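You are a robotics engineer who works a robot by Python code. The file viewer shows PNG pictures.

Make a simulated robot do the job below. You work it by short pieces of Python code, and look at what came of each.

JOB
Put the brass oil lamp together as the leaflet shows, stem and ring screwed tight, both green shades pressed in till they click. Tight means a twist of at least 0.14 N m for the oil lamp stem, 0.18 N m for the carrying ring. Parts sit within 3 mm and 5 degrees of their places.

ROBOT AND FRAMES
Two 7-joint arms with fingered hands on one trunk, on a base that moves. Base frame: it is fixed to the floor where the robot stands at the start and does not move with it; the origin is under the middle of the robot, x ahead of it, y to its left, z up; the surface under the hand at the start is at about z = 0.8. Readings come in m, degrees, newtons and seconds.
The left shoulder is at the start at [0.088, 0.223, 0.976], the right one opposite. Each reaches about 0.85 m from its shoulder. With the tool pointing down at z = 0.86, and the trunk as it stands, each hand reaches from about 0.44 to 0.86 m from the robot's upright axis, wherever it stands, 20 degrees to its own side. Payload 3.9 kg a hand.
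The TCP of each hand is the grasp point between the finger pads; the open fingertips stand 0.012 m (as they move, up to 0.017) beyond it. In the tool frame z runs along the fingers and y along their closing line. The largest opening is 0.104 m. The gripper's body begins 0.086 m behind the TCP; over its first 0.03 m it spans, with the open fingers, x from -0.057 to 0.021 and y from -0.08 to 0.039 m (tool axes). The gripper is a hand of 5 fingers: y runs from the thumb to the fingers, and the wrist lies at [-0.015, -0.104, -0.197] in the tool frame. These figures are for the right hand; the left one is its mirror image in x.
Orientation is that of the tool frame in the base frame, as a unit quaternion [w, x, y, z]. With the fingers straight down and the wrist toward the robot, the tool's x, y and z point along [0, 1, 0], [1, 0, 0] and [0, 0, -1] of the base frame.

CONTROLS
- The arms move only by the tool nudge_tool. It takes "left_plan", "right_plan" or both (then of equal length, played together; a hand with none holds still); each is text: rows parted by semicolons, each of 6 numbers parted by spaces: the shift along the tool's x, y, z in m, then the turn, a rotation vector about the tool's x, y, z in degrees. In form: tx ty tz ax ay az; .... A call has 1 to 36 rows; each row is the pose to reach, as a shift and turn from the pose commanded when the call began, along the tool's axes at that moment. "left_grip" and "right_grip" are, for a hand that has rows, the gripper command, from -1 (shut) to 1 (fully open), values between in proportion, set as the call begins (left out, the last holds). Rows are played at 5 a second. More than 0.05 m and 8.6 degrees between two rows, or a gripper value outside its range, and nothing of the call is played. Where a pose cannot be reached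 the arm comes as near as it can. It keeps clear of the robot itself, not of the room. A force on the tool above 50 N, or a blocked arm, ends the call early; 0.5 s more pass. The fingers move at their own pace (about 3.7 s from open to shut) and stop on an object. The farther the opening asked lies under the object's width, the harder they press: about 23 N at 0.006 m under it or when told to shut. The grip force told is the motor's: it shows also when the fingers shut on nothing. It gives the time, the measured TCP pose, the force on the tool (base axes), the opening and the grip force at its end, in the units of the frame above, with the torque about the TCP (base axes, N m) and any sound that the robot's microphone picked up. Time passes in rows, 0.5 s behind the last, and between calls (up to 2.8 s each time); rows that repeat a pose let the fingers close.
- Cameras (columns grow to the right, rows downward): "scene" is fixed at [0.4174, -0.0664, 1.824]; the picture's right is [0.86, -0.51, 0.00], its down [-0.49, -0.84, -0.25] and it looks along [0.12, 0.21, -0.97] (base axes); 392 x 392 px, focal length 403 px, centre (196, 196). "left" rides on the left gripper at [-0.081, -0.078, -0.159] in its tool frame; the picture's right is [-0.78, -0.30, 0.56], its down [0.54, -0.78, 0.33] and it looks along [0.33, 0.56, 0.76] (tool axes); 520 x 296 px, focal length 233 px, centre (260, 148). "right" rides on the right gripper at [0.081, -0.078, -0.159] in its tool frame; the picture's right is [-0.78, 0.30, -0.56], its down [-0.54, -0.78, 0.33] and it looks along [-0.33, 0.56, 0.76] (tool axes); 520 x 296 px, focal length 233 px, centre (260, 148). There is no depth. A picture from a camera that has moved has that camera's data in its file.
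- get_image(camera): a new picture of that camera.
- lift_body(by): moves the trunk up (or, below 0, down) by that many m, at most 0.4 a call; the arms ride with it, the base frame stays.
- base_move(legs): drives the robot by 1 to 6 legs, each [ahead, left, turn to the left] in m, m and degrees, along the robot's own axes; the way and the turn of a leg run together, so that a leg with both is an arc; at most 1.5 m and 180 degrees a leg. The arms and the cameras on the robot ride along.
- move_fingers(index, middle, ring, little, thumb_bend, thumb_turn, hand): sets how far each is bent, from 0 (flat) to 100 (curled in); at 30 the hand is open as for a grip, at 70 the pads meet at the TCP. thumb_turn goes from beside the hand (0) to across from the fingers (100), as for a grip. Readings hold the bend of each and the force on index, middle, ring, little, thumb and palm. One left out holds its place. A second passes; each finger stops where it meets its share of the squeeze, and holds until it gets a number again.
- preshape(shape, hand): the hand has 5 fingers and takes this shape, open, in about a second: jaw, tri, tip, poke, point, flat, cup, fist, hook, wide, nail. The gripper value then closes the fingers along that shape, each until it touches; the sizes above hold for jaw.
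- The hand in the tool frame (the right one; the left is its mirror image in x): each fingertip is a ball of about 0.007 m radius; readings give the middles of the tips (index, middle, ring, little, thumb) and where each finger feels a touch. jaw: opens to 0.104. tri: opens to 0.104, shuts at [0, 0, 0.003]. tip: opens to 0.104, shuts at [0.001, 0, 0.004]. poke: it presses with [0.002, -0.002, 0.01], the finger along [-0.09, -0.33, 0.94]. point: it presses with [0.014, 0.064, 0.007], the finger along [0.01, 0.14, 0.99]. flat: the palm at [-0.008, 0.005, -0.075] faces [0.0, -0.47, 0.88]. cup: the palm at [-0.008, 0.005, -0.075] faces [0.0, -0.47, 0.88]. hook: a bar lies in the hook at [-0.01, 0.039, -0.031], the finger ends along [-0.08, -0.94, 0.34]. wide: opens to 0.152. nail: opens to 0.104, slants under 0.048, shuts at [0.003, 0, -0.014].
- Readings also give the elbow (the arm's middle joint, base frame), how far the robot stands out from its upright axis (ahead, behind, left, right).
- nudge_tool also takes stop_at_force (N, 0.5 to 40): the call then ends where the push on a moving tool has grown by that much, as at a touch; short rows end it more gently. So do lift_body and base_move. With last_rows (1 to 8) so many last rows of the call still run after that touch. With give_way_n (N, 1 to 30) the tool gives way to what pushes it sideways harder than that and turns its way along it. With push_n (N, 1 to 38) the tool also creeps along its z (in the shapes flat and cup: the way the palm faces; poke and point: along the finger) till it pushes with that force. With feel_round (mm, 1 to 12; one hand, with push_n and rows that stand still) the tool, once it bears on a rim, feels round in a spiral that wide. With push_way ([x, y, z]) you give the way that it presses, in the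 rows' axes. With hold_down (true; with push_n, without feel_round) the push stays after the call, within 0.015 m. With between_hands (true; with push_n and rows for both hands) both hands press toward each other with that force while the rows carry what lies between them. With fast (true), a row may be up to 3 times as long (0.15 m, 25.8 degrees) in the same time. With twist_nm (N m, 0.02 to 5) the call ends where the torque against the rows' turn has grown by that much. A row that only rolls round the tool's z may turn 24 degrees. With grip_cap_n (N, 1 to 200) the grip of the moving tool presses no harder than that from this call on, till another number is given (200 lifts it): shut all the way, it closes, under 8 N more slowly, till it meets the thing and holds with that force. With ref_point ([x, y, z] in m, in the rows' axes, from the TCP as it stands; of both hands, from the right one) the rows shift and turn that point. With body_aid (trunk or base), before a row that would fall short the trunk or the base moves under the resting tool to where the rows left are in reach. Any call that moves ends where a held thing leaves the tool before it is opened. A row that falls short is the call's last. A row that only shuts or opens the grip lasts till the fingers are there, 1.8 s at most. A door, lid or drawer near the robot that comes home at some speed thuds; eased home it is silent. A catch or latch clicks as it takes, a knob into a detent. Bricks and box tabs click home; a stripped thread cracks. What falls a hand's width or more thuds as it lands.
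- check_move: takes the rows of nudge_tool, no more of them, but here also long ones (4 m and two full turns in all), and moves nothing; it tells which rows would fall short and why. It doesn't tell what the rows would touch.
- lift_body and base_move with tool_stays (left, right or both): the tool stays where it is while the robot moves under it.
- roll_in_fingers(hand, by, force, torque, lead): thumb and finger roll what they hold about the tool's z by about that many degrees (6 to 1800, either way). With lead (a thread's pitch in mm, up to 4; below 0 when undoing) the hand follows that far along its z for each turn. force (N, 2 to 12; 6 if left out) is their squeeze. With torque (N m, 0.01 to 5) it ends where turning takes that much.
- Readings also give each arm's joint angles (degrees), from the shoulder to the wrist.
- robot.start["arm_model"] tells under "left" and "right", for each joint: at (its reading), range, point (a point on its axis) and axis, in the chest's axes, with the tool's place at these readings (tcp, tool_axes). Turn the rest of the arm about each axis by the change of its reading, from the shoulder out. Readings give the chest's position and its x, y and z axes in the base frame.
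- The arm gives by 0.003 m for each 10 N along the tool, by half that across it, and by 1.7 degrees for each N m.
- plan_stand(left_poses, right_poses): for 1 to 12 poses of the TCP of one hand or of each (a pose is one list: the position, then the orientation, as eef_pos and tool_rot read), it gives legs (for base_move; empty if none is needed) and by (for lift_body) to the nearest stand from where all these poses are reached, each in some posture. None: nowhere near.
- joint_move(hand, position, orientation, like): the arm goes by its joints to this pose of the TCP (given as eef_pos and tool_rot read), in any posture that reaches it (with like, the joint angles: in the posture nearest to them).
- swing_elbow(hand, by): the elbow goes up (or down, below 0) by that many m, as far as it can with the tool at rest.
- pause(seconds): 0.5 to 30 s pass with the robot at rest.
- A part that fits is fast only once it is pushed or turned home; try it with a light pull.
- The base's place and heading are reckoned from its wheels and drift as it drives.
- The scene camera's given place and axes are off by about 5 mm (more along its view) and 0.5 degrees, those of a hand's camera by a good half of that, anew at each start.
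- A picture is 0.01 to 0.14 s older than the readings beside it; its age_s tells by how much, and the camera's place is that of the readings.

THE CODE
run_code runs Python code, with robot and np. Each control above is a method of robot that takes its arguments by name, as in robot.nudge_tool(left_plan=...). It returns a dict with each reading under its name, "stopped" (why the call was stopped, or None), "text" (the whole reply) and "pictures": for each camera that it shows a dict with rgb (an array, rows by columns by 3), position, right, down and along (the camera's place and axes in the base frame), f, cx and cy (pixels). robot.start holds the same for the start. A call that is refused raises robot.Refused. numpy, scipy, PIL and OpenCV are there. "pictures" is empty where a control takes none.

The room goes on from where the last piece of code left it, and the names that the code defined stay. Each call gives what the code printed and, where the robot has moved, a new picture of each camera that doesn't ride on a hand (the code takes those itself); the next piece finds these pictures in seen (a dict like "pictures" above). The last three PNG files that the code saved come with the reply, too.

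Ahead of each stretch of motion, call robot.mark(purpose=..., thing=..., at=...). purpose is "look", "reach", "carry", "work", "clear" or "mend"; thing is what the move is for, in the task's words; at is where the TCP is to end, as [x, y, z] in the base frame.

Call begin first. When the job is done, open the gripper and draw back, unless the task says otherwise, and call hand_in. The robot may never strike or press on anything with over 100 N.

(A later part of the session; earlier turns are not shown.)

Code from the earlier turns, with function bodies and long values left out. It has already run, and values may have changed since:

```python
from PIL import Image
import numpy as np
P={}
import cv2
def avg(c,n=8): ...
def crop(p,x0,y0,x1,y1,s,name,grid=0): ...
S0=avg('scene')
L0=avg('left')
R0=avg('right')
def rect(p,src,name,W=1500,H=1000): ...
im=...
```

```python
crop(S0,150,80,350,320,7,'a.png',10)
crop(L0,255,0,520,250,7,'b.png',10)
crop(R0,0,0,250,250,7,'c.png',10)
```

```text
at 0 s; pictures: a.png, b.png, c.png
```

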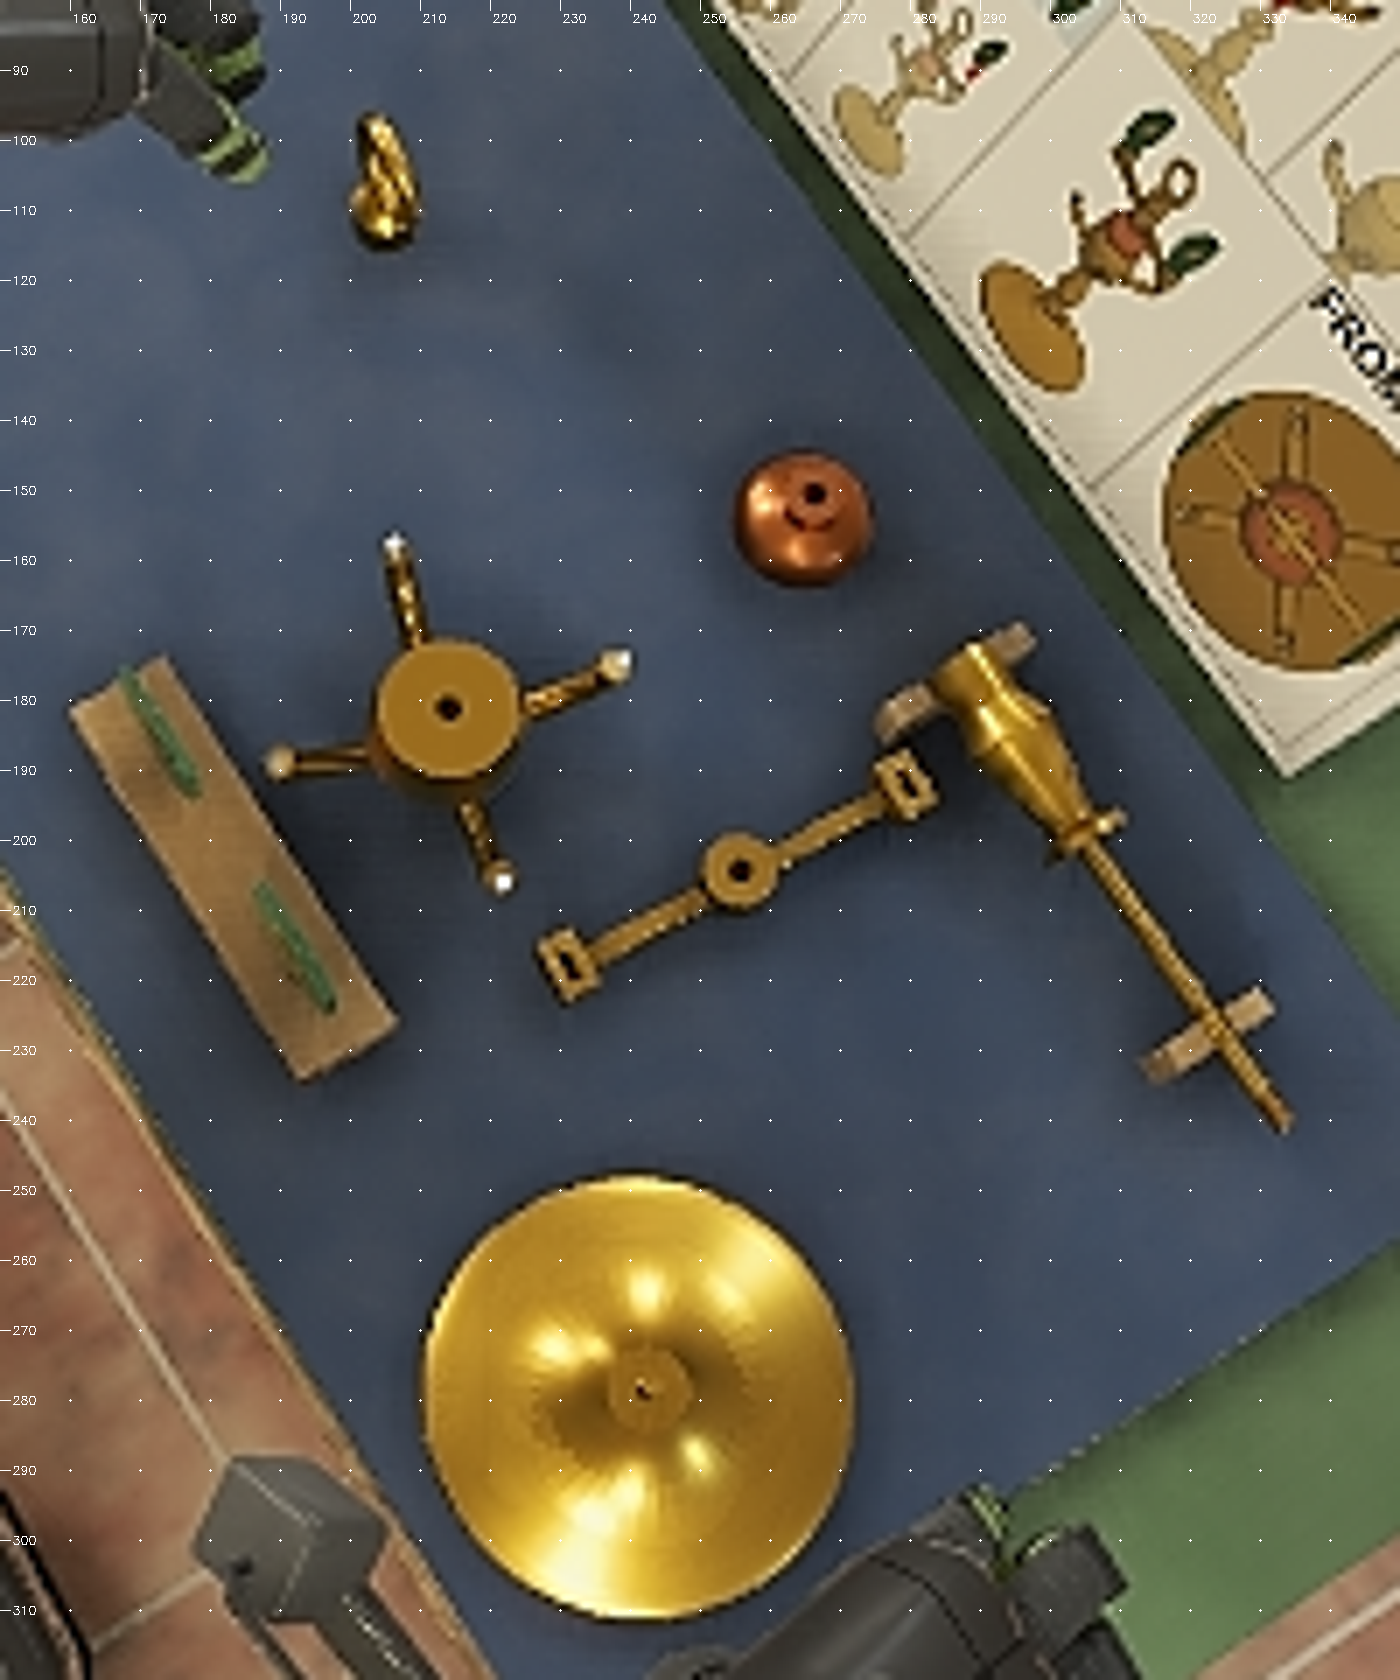

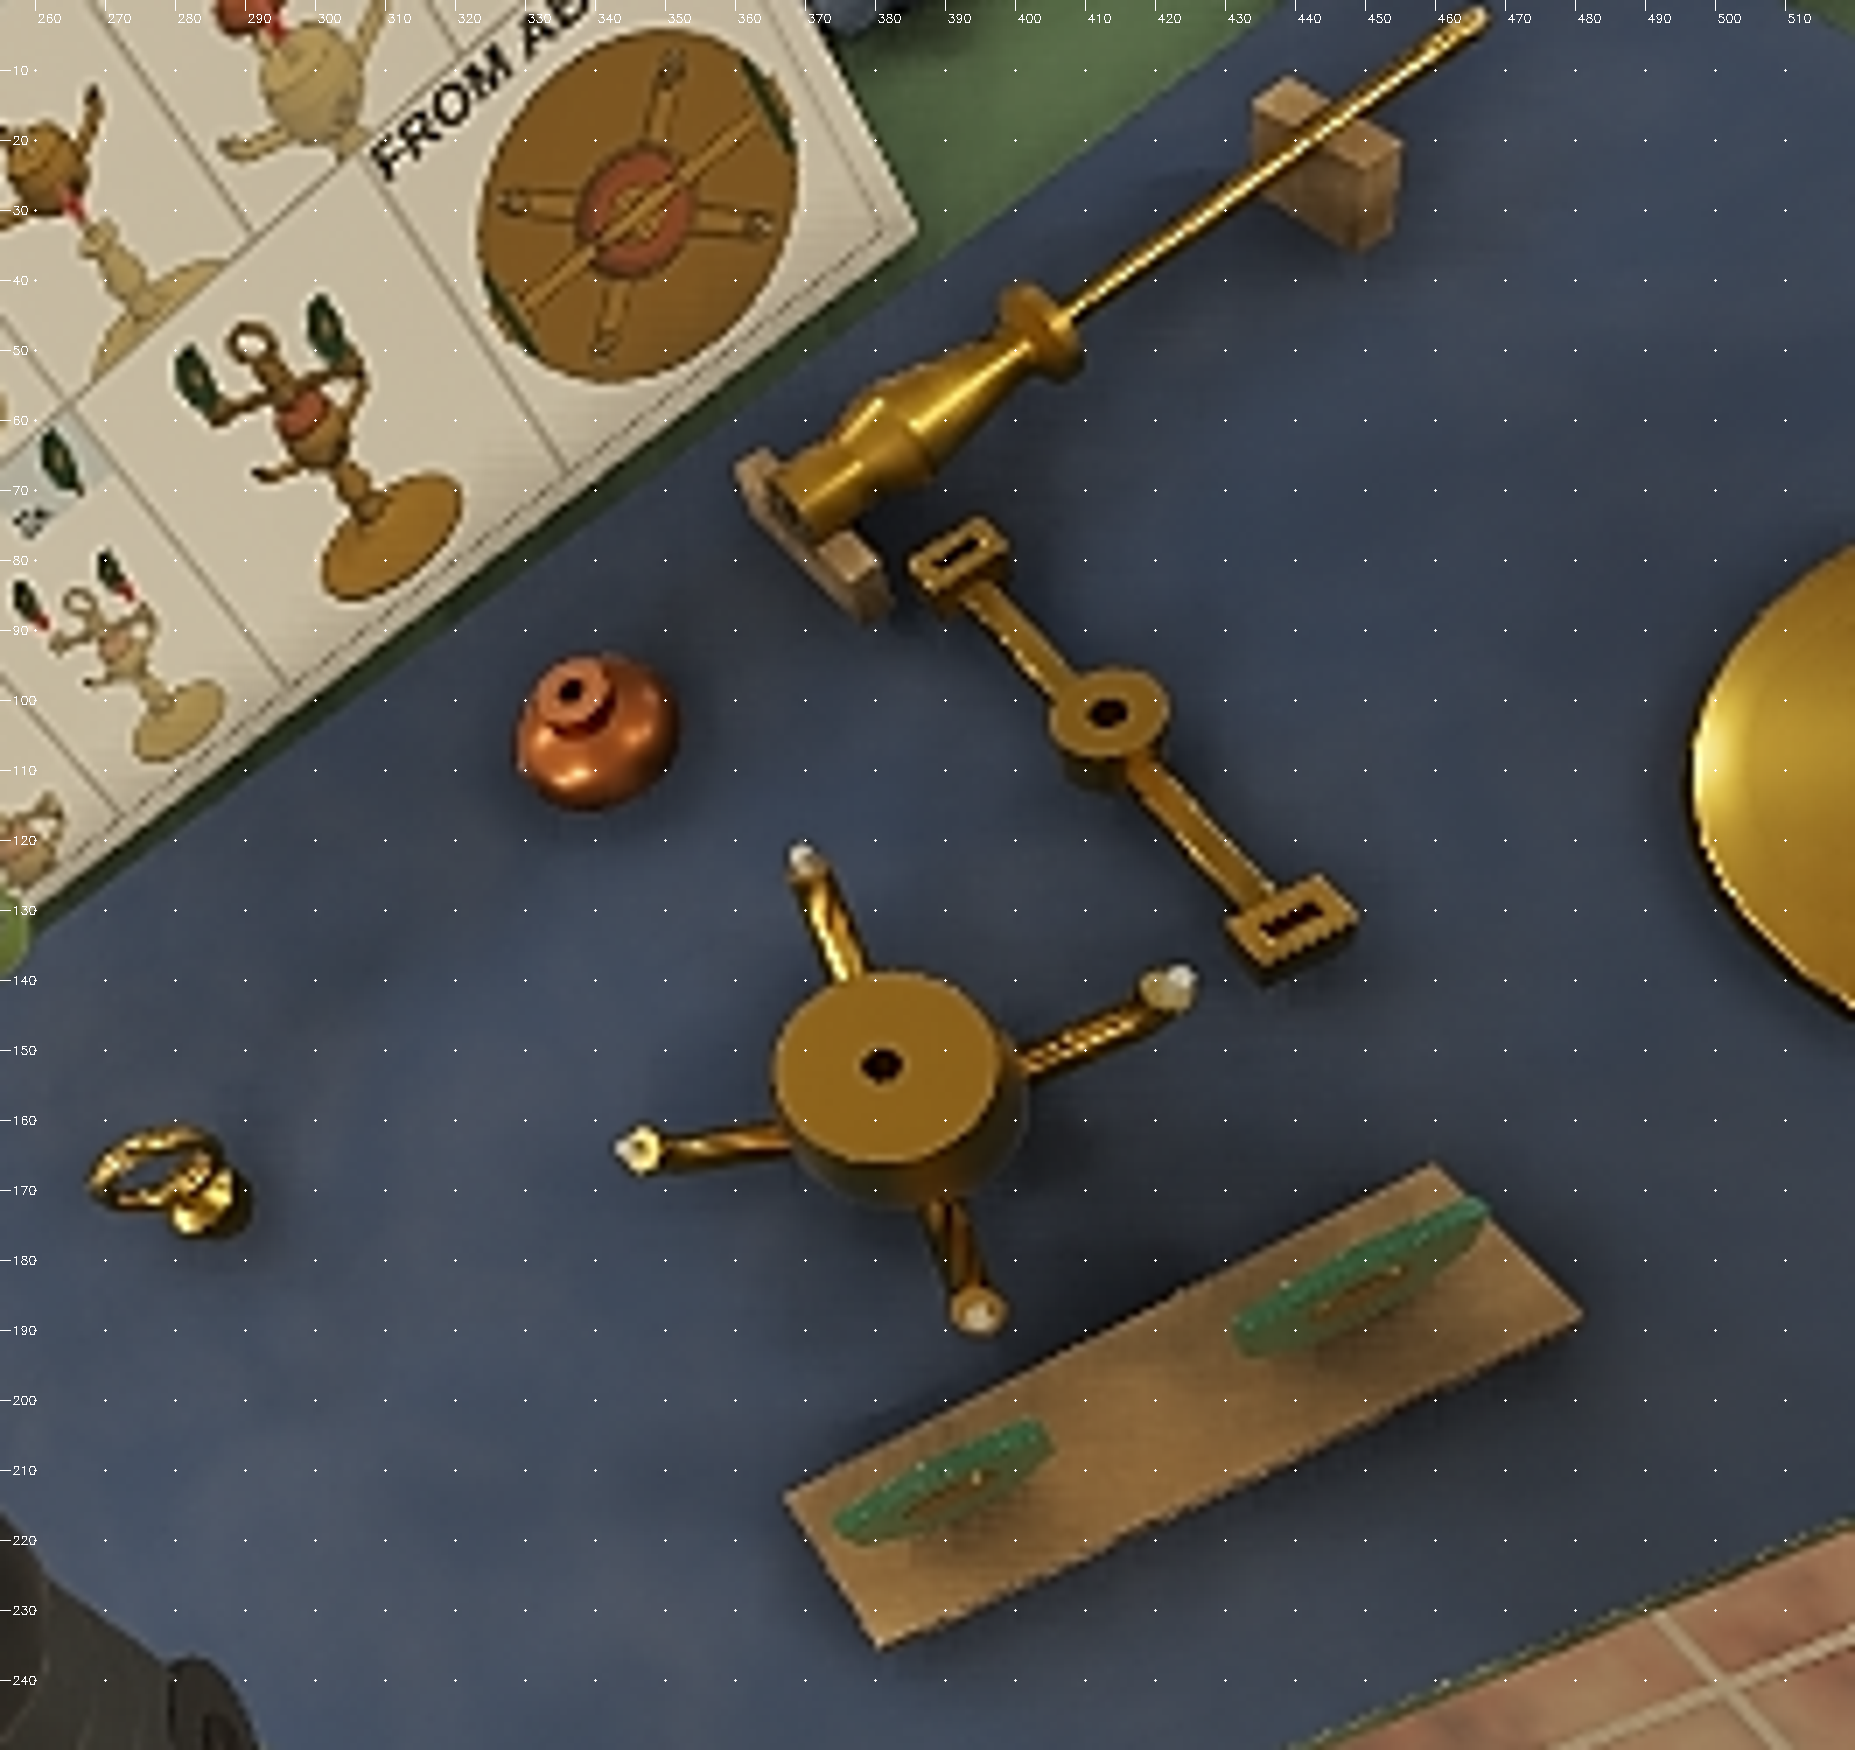

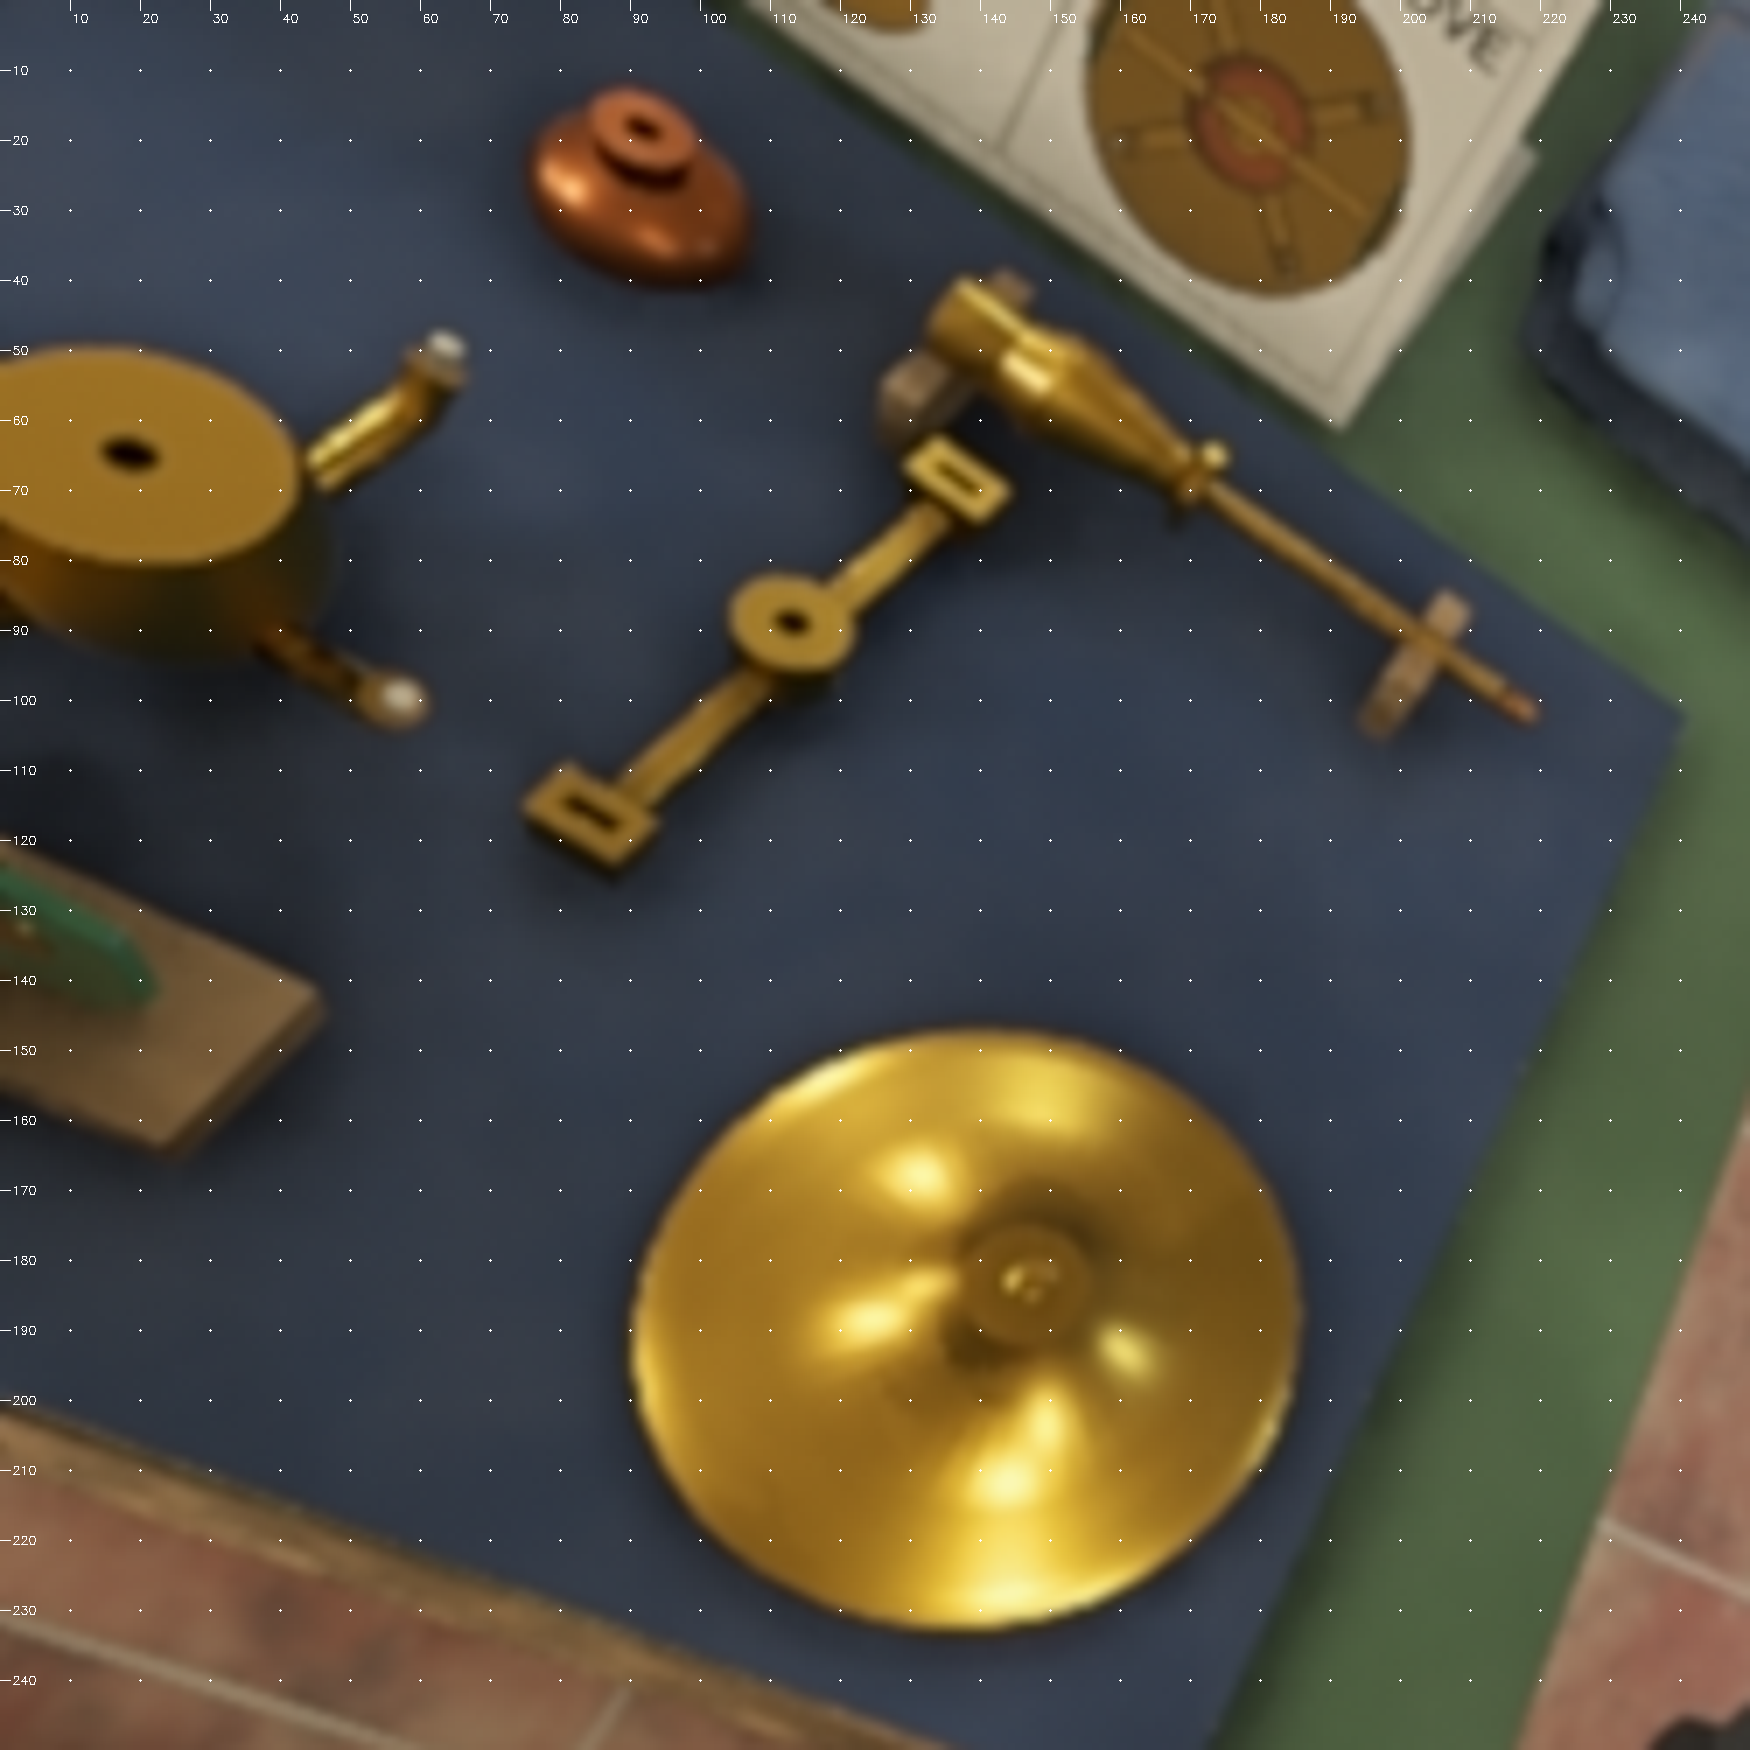

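```python
from scipy.spatial.transform import Rotation as Rot
from scipy.optimize import least_squares
np.set_printoptions(precision=4,suppress=True,linewidth=150)
def ray(p,u,v):
    d=p['along']+p['right']*(u-p['cx'])/p['f']+p['down']*(v-p['cy'])/p['f']
    return np.array(p['position']),d/np.linalg.norm(d)
def proj(p,X):
    d=np.asarray(X,float)-p['position']
    z=d@p['along']
    return np.stack([p['cx']+p['f']*(d@p['right'])/z,p['cy']+p['f']*(d@p['down'])/z],-1)
def onz(p,u,v,z):
    o,d=ray(p,u,v); return o+d*(z-o[2])/d[2]
def tri(obs):
    A=np.zeros((3,3));b=np.zeros(3)
    for p,uv in obs:
        o,d=ray(p,*uv); M=np.eye(3)-np.outer(d,d); A+=M;b+=M@o
    X=np.linalg.solve(A,b)
    return X,[np.round(proj(p,X)-uv,1) for p,uv in obs]
s=lambda x,y:(150+x/7,80+y/7)
l=lambda x,y:(255+x/7,y/7)
r_=lambda x,y:(x/7,y/7)
pts={
'font':(s(449,708),l(881,1064),r_(130,454)),
'cap':(s(815,493),l(571,691),r_(643,128)),
'bar':(s(741,870),l(1108,712),r_(792,622)),
'slotF':(s(905,785),l(958,555),r_(958,479)),
'slotN':(s(569,964),l(1292,919),r_(591,813)),
'wickF':(s(622,660),l(801,855),r_(446,345)),
'wickR':(s(503,882),l(1181,976),r_(401,694)),
'wickL':(s(394,541),l(627,1148),None),
'wickN':(s(279,762),l(978,1316),None),
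'tip':(s(1288,1126),l(1484,14),r_(1535,715)),
'collar':(s(1085,835),l(1045,330),r_(1200,478)),
'rackFR':(s(399,1022),l(1436,1161),r_(318,990)),
'rackNR':(s(303,1082),l(1583,1314),r_(163,1146)),
'rackFL':(s(163,655),l(783,1496),None),
'rackNL':(s(68,708),l(879,1648),None),
'leafR':(s(1288,776),l(918,232),r_(1342,432)),
'stud':(s(648,1390),None,r_(1029,1281)),
}
cams=[S0,L0,R0]
for k,v in pts.items():
    X,e=tri([(c,uv) for c,uv in zip(cams,v) if uv]); print(k,X,e)
print('matcorner',tri([(S0,(1460/4,986/4)),(R0,r_(1688,715))]))
```

```text
font [0.5954 0.1543 0.8625] [array([-1.5,  0.3]), array([-0.3,  0.2]), array([ 3.4, -0.6])]
cap [0.7587 0.1615 0.8418] [array([-1.4,  0.2]), array([-0.8,  0.2]), array([2.6, 0.4])]
bar [0.661  0.0561 0.8315] [array([-1.4,  0.1]), array([-0.7,  0.3]), array([ 2.4, -0.2])]
slotF [0.7316 0.0535 0.8263] [array([-1.3, -0.1]), array([-0.7,  0.1]), array([1.9, 0.3])]
slotN [0.5896 0.0584 0.8288] [array([-1.4,  0.2]), array([-0.6,  0.2]), array([ 2.5, -0.6])]
wickF [0.6589 0.1392 0.8586] [array([-1.4,  0.2]), array([-0.7,  0. ]), array([2.6, 0. ])]
wickR [0.5797 0.091  0.8604] [array([-1.4,  0.2]), array([-0.4,  0.2]), array([ 2.8, -0.6])]
wickL [0.615  0.2187 0.8517] [array([-0.2,  0.7]), array([-0.9, -0.3])]
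wickN [0.537  0.1695 0.8474] [array([-0.5,  0.6]), array([-1. , -0.7])]
tip [ 0.7758 -0.12    0.8386] [array([-1. ,  0.1]), array([-1.5,  0.4]), array([1.2, 0.4])]
collar [0.7709 0.0027 0.8425] [array([-1.4,  0.4]), array([-1.7, -0.1]), array([1.6, 0.6])]
rackFR [0.5258 0.0713 0.8282] [array([-1.5,  0.3]), array([-0.3,  0.2]), array([ 3.1, -1.3])]
rackNR [0.4857 0.0704 0.8274] [array([-1.5,  0.2]), array([0.3, 0.3]), array([ 3.5, -1.7])]
rackFL [0.5238 0.2328 0.8229] [array([-0.4,  0.5]), array([-0.8, -0.7])]
rackNL [0.4825 0.2301 0.8336] [array([-0.6,  0.5]), array([-0.7, -1. ])]
leafR [ 0.8684 -0.0143  0.7944] [array([-1. ,  0.3]), array([-1. ,  0.5]), array([1.3, 0.1])]
stud [ 0.539  -0.0835  0.8186] [array([-0.2, -0.4]), array([0.6, 0.4])]
matcorner (array([ 0.8528, -0.1738,  0.7983]), [array([-0.2, -0.5]), array([0.4, 0.4])])
at 0 s; pictures: none, as the robot has not moved
```

```python
S0['cam']='scene';L0['cam']='left';R0['cam']='right'
CAL={c:np.zeros(6) for c in ['scene','left','right']}
def cor(p,cal=None):
    c=(cal or CAL)[p['cam']]
    A=np.stack([p['right'],p['down'],p['along']],1)
    B=A@Rot.from_rotvec(c[3:]).as_matrix()
    q=dict(p); q['position']=p['position']+A@c[:3]; q['right'],q['down'],q['along']=B.T
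    return q
OBS=[]  # (name, picture, uv, sigma)
for k,v in pts.items():
    for c,uv in zip(cams,v):
        if uv: OBS.append((k,c,np.array(uv),0.25 if k in('font','cap','bar','slotF','slotN') else (1.0 if k in('collar','tip','stud') else 0.5)))
OBS+= [('matc',S0,np.array((1460/4,986/4)),0.6),('matc',R0,np.array(r_(1688,715)),0.6)]
OBS+= [('matc2',S0,np.array((857/4,154/4)),0.7),('matc2',L0,np.array((660/3,492/3)),0.7)]
KNOWN=[] # (X, picture, uv, sigma)
def ba(verbose=True):
    global CAL,PT
    names=sorted({o[0] for o in OBS}); names=[n for n in names if sum(o[0]==n for o in OBS)>1]
    X0=[tri([(cor(o[1]),o[2]) for o in OBS if o[0]==n])[0] for n in names]
    cs=['scene','left','right']
    sig={'scene':np.array([.004,.004,.008]+[np.radians(.4)]*3),'left':np.array([.002,.002,.004]+[np.radians(.25)]*3)}; sig['right']=sig['left']
    def f(x):
        cal={c:x[6*i:6*i+6] for i,c in enumerate(cs)}; X=dict(zip(names,x[18:].reshape(-1,3)))
        cache={}
        def cc(p):
            if id(p) not in cache: cache[id(p)]=cor(p,cal)
            return cache[id(p)]
        r=[cal[c]/sig[c] for c in cs]
        r+=[(proj(cc(p),X[n])-uv)/sg for n,p,uv,sg in OBS if n in X]
        r+=[(proj(cc(p),Xk)-uv)/sg for Xk,p,uv,sg in KNOWN]
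        return np.concatenate(r)
    res=least_squares(f,np.concatenate([CAL[c] for c in cs]+X0),loss='soft_l1',x_scale=0.01)
    CAL={c:res.x[6*i:6*i+6] for i,c in enumerate(cs)}; PT=dict(zip(names,res.x[18:].reshape(-1,3)))
    if verbose:
        for c in cs: print(c,CAL[c][:3]*1000,np.degrees(CAL[c][3:]))
        for n in names: print(n,PT[n],[tuple(np.round(proj(cor(p),PT[n])-uv,1).tolist()) for m,p,uv,sg in OBS if m==n])
ba()
crop(S0,100,50,200,150,12,'a.png',10)
crop(S0,200,270,330,360,10,'b.png',10)
crop(L0,350,0,475,95,14,'c.png',10)
```

```text
scene [-0.7466  0.3299  2.8192] [-0.0953 -0.1844 -0.0723]
left [-0.3799  0.4948 -1.8816] [-0.0292 -0.0037 -0.0015]
right [ 0.4688 -0.2145  3.6646] [-0.0174  0.0827  0.0851]
bar [0.6587 0.0553 0.8336] [(-0.1, -0.0), (0.0, 0.1), (0.1, -0.0)]
cap [0.7562 0.1602 0.8433] [(0.0, 0.0), (-0.0, 0.0), (0.0, -0.0)]
collar [0.7665 0.0022 0.8467] [(-0.4, 0.3), (-0.6, -0.5), (-0.1, 0.4)]
font [0.5947 0.1536 0.8612] [(0.1, -0.0), (0.1, 0.1), (0.0, -0.1)]
leafR [ 0.8629 -0.0145  0.7994] [(0.1, 0.3), (0.0, 0.1), (-0.0, -0.2)]
matc [ 0.8416 -0.1716  0.8115] [(-0.0, -0.1), (0.1, 0.1)]
matc2 [0.8237 0.5307 0.8093] [(0.0, 0.0), (-0.0, 0.0)]
rackFL [0.52   0.2319 0.8283] [(-0.0, 0.1), (-0.0, -0.0)]
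rackFR [0.5248 0.0705 0.8278] [(-0.2, 0.1), (-0.0, -0.0), (0.0, -0.0)]
rackNL [0.4794 0.2299 0.8347] [(-0.1, 0.1), (-0.0, -0.1)]
rackNR [0.4849 0.0698 0.8261] [(-0.1, -0.1), (0.1, 0.2), (0.1, -0.1)]
slotF [0.7287 0.0527 0.8291] [(0.0, -0.2), (0.0, -0.1), (-0.1, 0.1)]
slotN [0.5882 0.0575 0.8298] [(-0.0, 0.0), (-0.0, -0.1), (-0.0, 0.0)]
stud [ 0.5299 -0.0826  0.8603] [(-0.1, -0.1), (0.1, 0.1)]
tip [ 0.7707 -0.119   0.8439] [(-0.2, -0.0), (-0.2, -0.1), (0.1, 0.2)]
wickF [0.6577 0.1381 0.8587] [(0.2, -0.0), (-0.0, -0.1), (-0.2, 0.1)]
wickL [0.6093 0.2171 0.8606] [(-0.1, 0.2), (-0.1, -0.0)]
wickN [0.5332 0.1691 0.852 ] [(-0.1, 0.2), (-0.1, -0.1)]
wickR [0.5788 0.0901 0.8601] [(0.2, -0.0), (0.0, -0.0), (-0.1, 0.0)]
at 0 s; pictures: a.png, b.png, c.png
```

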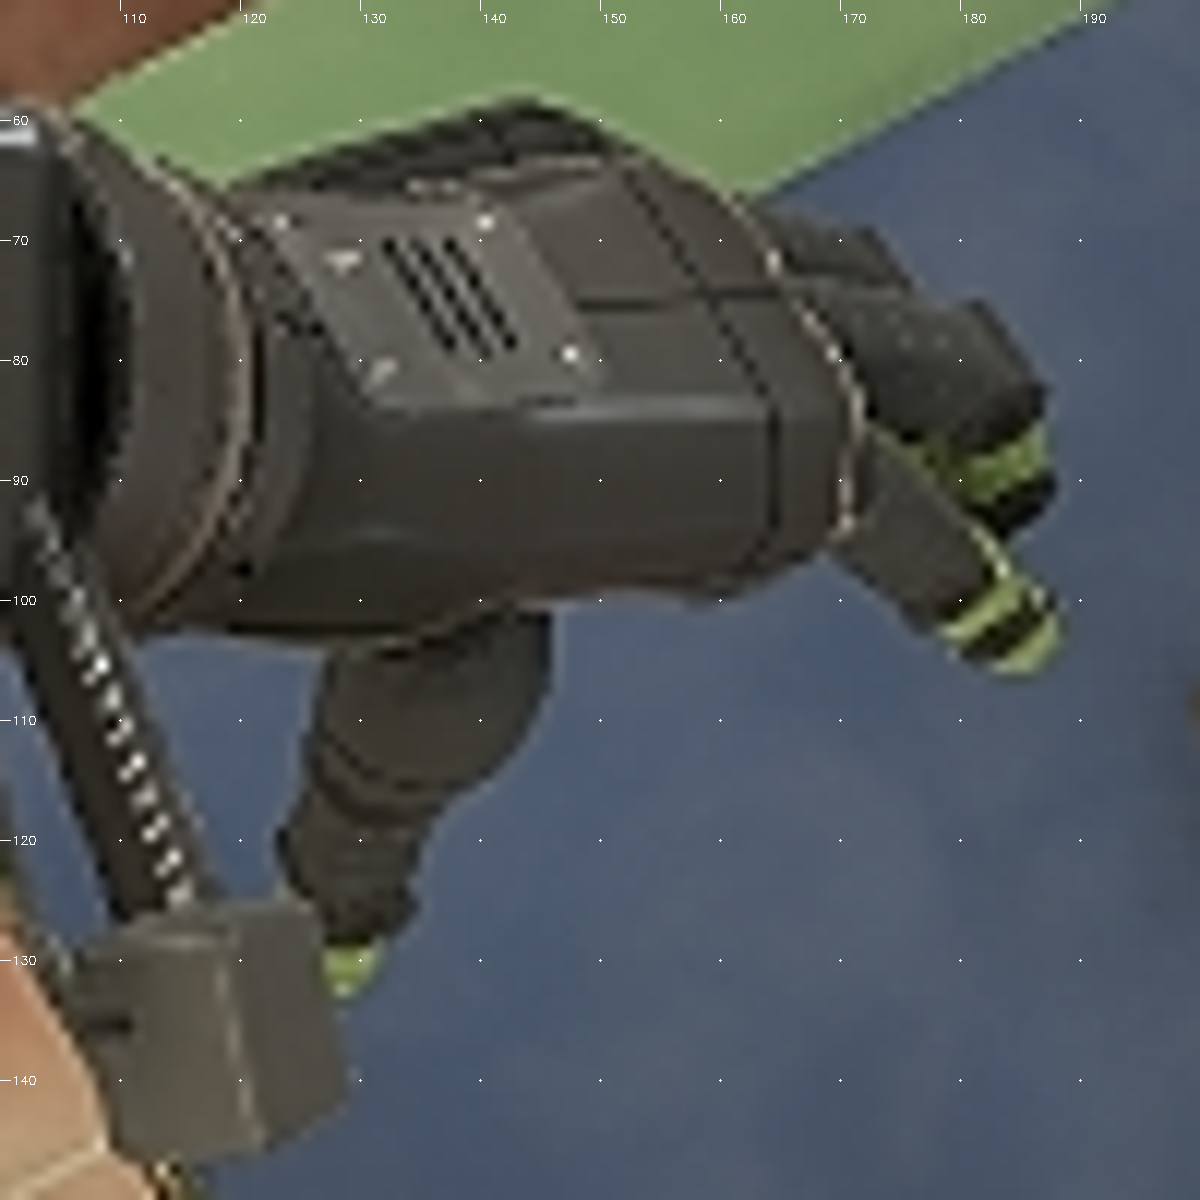

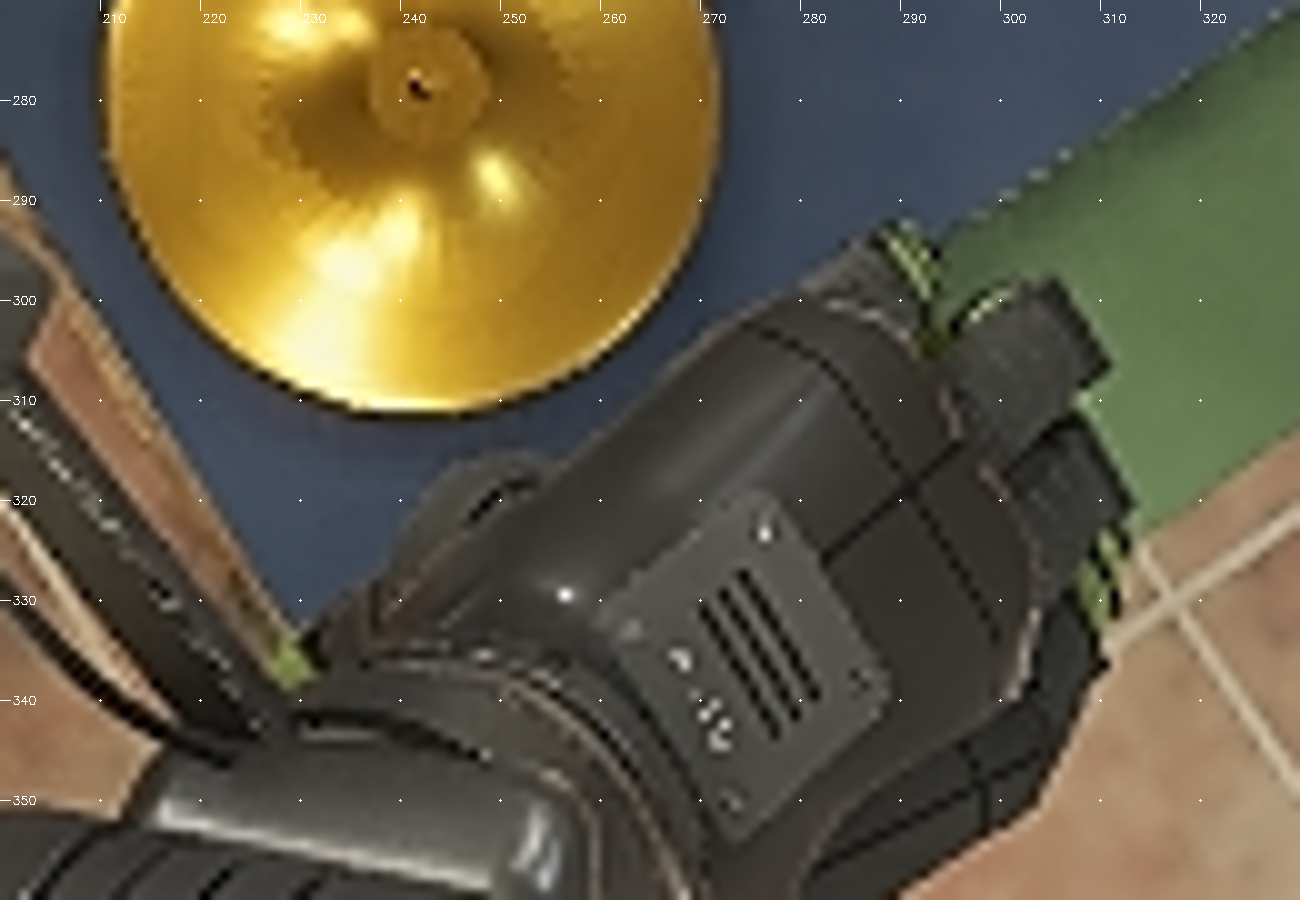

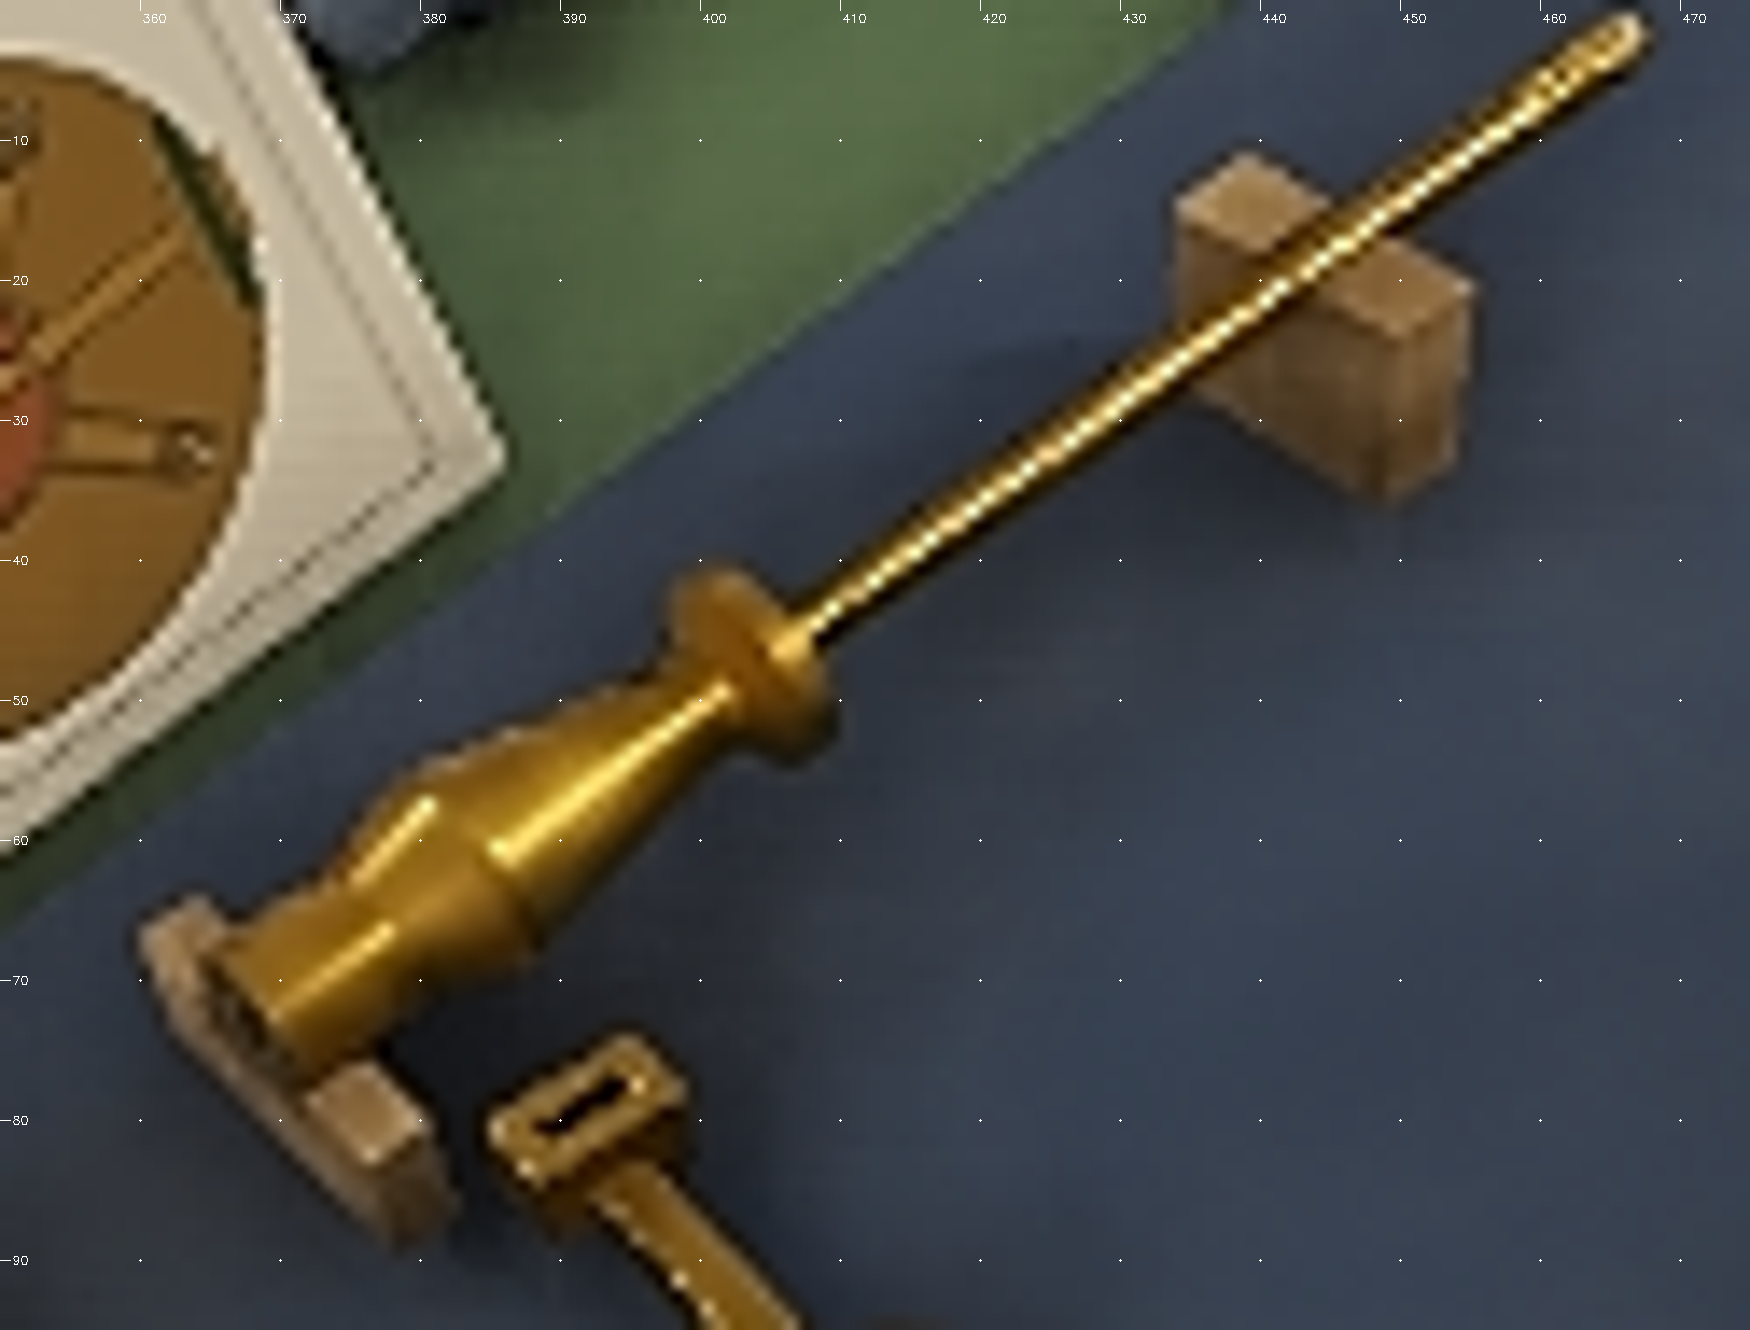

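```python
def ortho(p,c,half,ex=(1,0,0),ey=(0,1,0),n=700,step=0.01,halfy=None):
    # picture of the plane through c; columns along ex, rows upward along ey
    q=cor(p); ex=np.array(ex,float);ey=np.array(ey,float);c=np.array(c,float)
    hy=halfy or half; m=int(n*hy/half)
    a=(np.arange(n)+.5)/n*2*half-half; b=hy-(np.arange(m)+.5)/m*2*hy
    X=c+a[None,:,None]*ex+b[:,None,None]*ey
    uv=proj(q,X)-0.5
    im=cv2.remap(p['rgb'],uv[...,0].astype(np.float32),uv[...,1].astype(np.float32),cv2.INTER_CUBIC)
    im=np.clip(255*(im/255.)**0.75,0,255).astype(np.uint8)
    cx=c@ex;cy=c@ey
    xs=np.arange(np.ceil((cx-half)/step),(cx+half)/step)*step; ys=np.arange(np.ceil((cy-hy)/step),(cy+hy)/step)*step
    for x in xs:
        u=int((x-cx+half)/2/half*n); cv2.putText(im,'%d'%round(x*1000),(u-10,12),0,0.38,(255,255,255),1)
        for y in ys:
            v=int((cy+hy-y)/2/hy*m); cv2.circle(im,(u,v),1,(255,255,255),-1)
    for y in ys:
        v=int((cy+hy-y)/2/hy*m); cv2.putText(im,'%d'%round(y*1000),(0,v+4),0,0.38,(255,255,255),1)
    return im
def save(name,*ims): Image.fromarray(np.concatenate(ims,1)).save(name)
save('a.png',*[ortho(p,(0.76,-0.02,0.842),0.045,n=540,halfy=0.115) for p in cams])
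# foot rim fit
def rimpts(p,box):
    im=p['rgb'].astype(np.float32); x0,y0,x1,y1=box
    g=cv2.resize((im[...,0]-im[...,2])[y0:y1,x0:x1],None,fx=6,fy=6,interpolation=cv2.INTER_CUBIC)
    cs,_=cv2.findContours((g>40).astype(np.uint8),cv2.RETR_EXTERNAL,cv2.CHAIN_APPROX_NONE)
    c=max(cs,key=cv2.contourArea)[:,0,:]; c=(c+.5)/6+[x0,y0]
    return c[c[:,0]<x1-1.5][::5]
rp=[(S0,rimpts(S0,(207,244,275,314))),(R0,rimpts(R0,(85,140,192,238))),(L0,rimpts(L0,(490,70,520,150)))]
def f(x): return np.concatenate([[np.linalg.norm(onz(cor(p),u,v,x[2])[:2]-x[:2])-x[3] for u,v in c] for p,c in rp])
res=least_squares(f,[0.54,-0.083,0.805,0.078]); print(res.x,np.std(res.fun))
AM=robot.start['arm_model']
def fk(h,q):
    m=AM[h]; R=np.eye(3);t=np.zeros(3);P_=[]
    for i in range(7):
        a=np.array(m['axis'][i]);p=np.array(m['point'][i]); P_.append(R@p+t)
        Ri=Rot.from_rotvec(a/np.linalg.norm(a)*np.radians(q[i]-m['at'][i])).as_matrix()
        t=R@(p-Ri@p)+t; R=R@Ri
    return R@np.array(m['tcp'])+t,R@np.array(m['tool_axes']).T,P_
ST=robot.start
def ik(h,p,R,q0=None,shift=(0,0,0)):
    C=np.array(ST['chest axes']).T; c=np.array(ST['chest position'])+shift
    pc=C.T@(np.array(p)-c);Rc=C.T@R
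    rg=np.array(AM[h]['range']); q0=np.clip(np.array(q0 if q0 is not None else ST[h+'_joint angles'],float),rg[:,0]+.5,rg[:,1]-.5)
    def f(q):
        t,Rt,_=fk(h,q); return np.concatenate([(t-pc)*1000,np.degrees(Rot.from_matrix(Rc.T@Rt).as_rotvec())*3,(q-q0)*0.01])
    r=least_squares(f,q0,bounds=(rg[:,0],rg[:,1]),max_nfev=60)
    P_=fk(h,r.x)[2]
    return np.round(r.x),round(float(np.linalg.norm(r.fun[:6])),1),C@P_[3]+c,C@P_[5]+c
def Rq(q): return Rot.from_quat([q[1],q[2],q[3],q[0]]).as_matrix()
def qR(R): x=Rot.from_matrix(R).as_quat(); return [float(x[3]),float(x[0]),float(x[1]),float(x[2])]
Rx=lambda a:Rot.from_euler('x',a,degrees=True).as_matrix()
Ry=lambda a:Rot.from_euler('y',a,degrees=True).as_matrix()
Rz=lambda a:Rot.from_euler('z',a,degrees=True).as_matrix()
DOWN=np.array([[0,1,0],[1,0,0],[0,0,-1.]])
for th in (0,15,30):
  for fw in (0,15):
    R=Ry(-fw)@Rx(th)@DOWN
    print(th,fw,R[:,2],ik('left',(0.766,0.025,0.842),R), ik('left',(0.766,0.025,0.842),R,shift=(0,-0.1,0))[:2])
for sh in (0,-0.1):
  q=None
  for yaw in (0,20,40,60,80,100,120):
    R=Rz(yaw)@Rx(-90)@Rx(25)@DOWN
    o=ik('left',(0.54,-0.083,0.89),R,q,shift=(0,sh,0)); q=o[0]; print(sh,yaw,R[:,2],o)
```

```text
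[ 0.5307 -0.0827  0.8195  0.0756] 0.0005598594533725914
0 0 [ 0.  0. -1.] (array([108.,   1., -76.,  40.,  57., -71.,  40.]), 0.0, array([0.4153, 0.2095, 0.9896]), array([0.6616, 0.04  , 1.0392])) (array([105.,  16., -74.,  52.,  58., -72.,  36.]), 0.0)
0 15 [ 0.2588  0.     -0.9659] (array([103.,  10., -78.,  63.,  40., -67.,  57.]), 0.0, array([0.4133, 0.2629, 0.9628]), array([0.6141, 0.04  , 1.0055])) (array([100.,  24., -74.,  72.,  42., -65.,  51.]), 0.0)
15 0 [ 0.      0.2588 -0.9659] (array([110., -10., -83.,  26.,  54., -74.,  33.]), 0.0, array([0.4059, 0.1476, 1.0026]), array([ 0.6616, -0.0115,  1.0364])) (array([108.,   9., -81.,  48.,  52., -77.,  34.]), 0.0)
15 15 [ 0.25    0.2588 -0.933 ] (array([107.,   2., -86.,  55.,  38., -74.,  55.]), 0.0, array([0.4157, 0.2161, 0.9838]), array([ 0.6149, -0.0116,  1.0027])) (array([105.,  18., -83.,  68.,  37., -74.,  52.]), 0.0)
30 0 [ 0.     0.5   -0.866] (array([110., -23., -88.,   7.,  47., -72.,  25.]), 6.6, array([0.3815, 0.0787, 0.9978]), array([ 0.6525, -0.0552,  1.0184])) (array([110.,   2., -89.,  41.,  47., -80.,  31.]), 0.0)
30 15 [ 0.2241  0.5    -0.8365] (array([109.,  -8., -94.,  42.,  37., -79.,  50.]), 0.0, array([0.4089, 0.1578, 0.9907]), array([ 0.619 , -0.0606,  0.9872])) (array([108.,  10., -92.,  61.,  34., -80.,  50.]), 0.0)
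0 0 [ 0.     -0.9063 -0.4226] (array([ 65.,  21., -44., 116.,  40., -60.,  92.]), 0.0, array([0.333 , 0.3257, 0.7829]), array([0.4356, 0.102 , 0.9598]))
0 20 [ 0.31   -0.8517 -0.4226] (array([ 61.,  12., -47., 123.,  11., -79., 109.]), 0.0, array([0.328 , 0.2756, 0.758 ]), array([0.3786, 0.0552, 0.9598]))
0 40 [ 0.5826 -0.6943 -0.4226] (array([ 62.,   1., -55., 121., -13., -98., 120.]), 0.0, array([0.3311, 0.2151, 0.7553]), array([ 0.3411, -0.0084,  0.9598]))
0 60 [ 0.7849 -0.4532 -0.4226] (array([  65.,   -9.,  -62.,  112.,  -30., -114.,  127.]), 0.0, array([0.3354, 0.1559, 0.7709]), array([ 0.3276, -0.0809,  0.9598]))
0 80 [ 0.8925 -0.1574 -0.4226] (array([  56.,  -23.,  -57.,   98.,  -57., -115.,  125.]), 7.8, array([0.2856, 0.08  , 0.7563]), array([ 0.3375, -0.1452,  0.9524]))
0 100 [ 0.8925  0.1574 -0.4226] (array([  54.,  -23.,  -58.,   91.,  -66., -115.,  133.]), 50.0, array([0.2799, 0.0798, 0.7514]), array([ 0.3511, -0.1622,  0.9194]))
0 120 [ 0.7849  0.4532 -0.4226] (array([  53.,  -23.,  -57.,   86.,  -74., -115.,  138.]), 95.1, array([0.2736, 0.0799, 0.7461]), array([ 0.3665, -0.1682,  0.8932]))
-0.1 0 [ 0.     -0.9063 -0.4226] (array([ 63.,  39., -39., 120.,  57., -52.,  85.]), 0.0, array([0.2902, 0.3211, 0.809 ]), array([0.4356, 0.1021, 0.9598]))
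-0.1 20 [ 0.31   -0.8517 -0.4226] (array([ 58.,  30., -38., 131.,  25., -72., 108.]), 0.0, array([0.2937, 0.276 , 0.7704]), array([0.3786, 0.0552, 0.9598]))
-0.1 40 [ 0.5826 -0.6943 -0.4226] (array([ 59.,  18., -47., 134.,  -1., -95., 119.]), 0.0, array([0.3137, 0.2134, 0.7551]), array([ 0.3411, -0.0084,  0.9598]))
-0.1 60 [ 0.7849 -0.4532 -0.4226] (array([  63.,    7.,  -56.,  127.,  -22., -115.,  125.]), 0.0, array([0.3354, 0.1481, 0.7615]), array([ 0.3276, -0.0809,  0.9598]))
-0.1 80 [ 0.8925 -0.1574 -0.4226] (array([  52.,  -14.,  -50.,  115.,  -57., -115.,  114.]), 0.0, array([0.282 , 0.0319, 0.7272]), array([ 0.3397, -0.1537,  0.9598]))
-0.1 100 [ 0.8925  0.1574 -0.4226] (array([  49.,  -23.,  -47.,  100.,  -76., -115.,  120.]), 12.8, array([ 0.2614, -0.018 ,  0.7355]), array([ 0.3688, -0.2066,  0.9471]))
-0.1 120 [ 0.7849  0.4532 -0.4226] (array([  49.,  -23.,  -46.,   93.,  -85., -115.,  128.]), 53.6, array([ 0.2588, -0.0178,  0.7336]), array([ 0.3922, -0.2205,  0.9152]))
at 0 s; pictures: a.png
```

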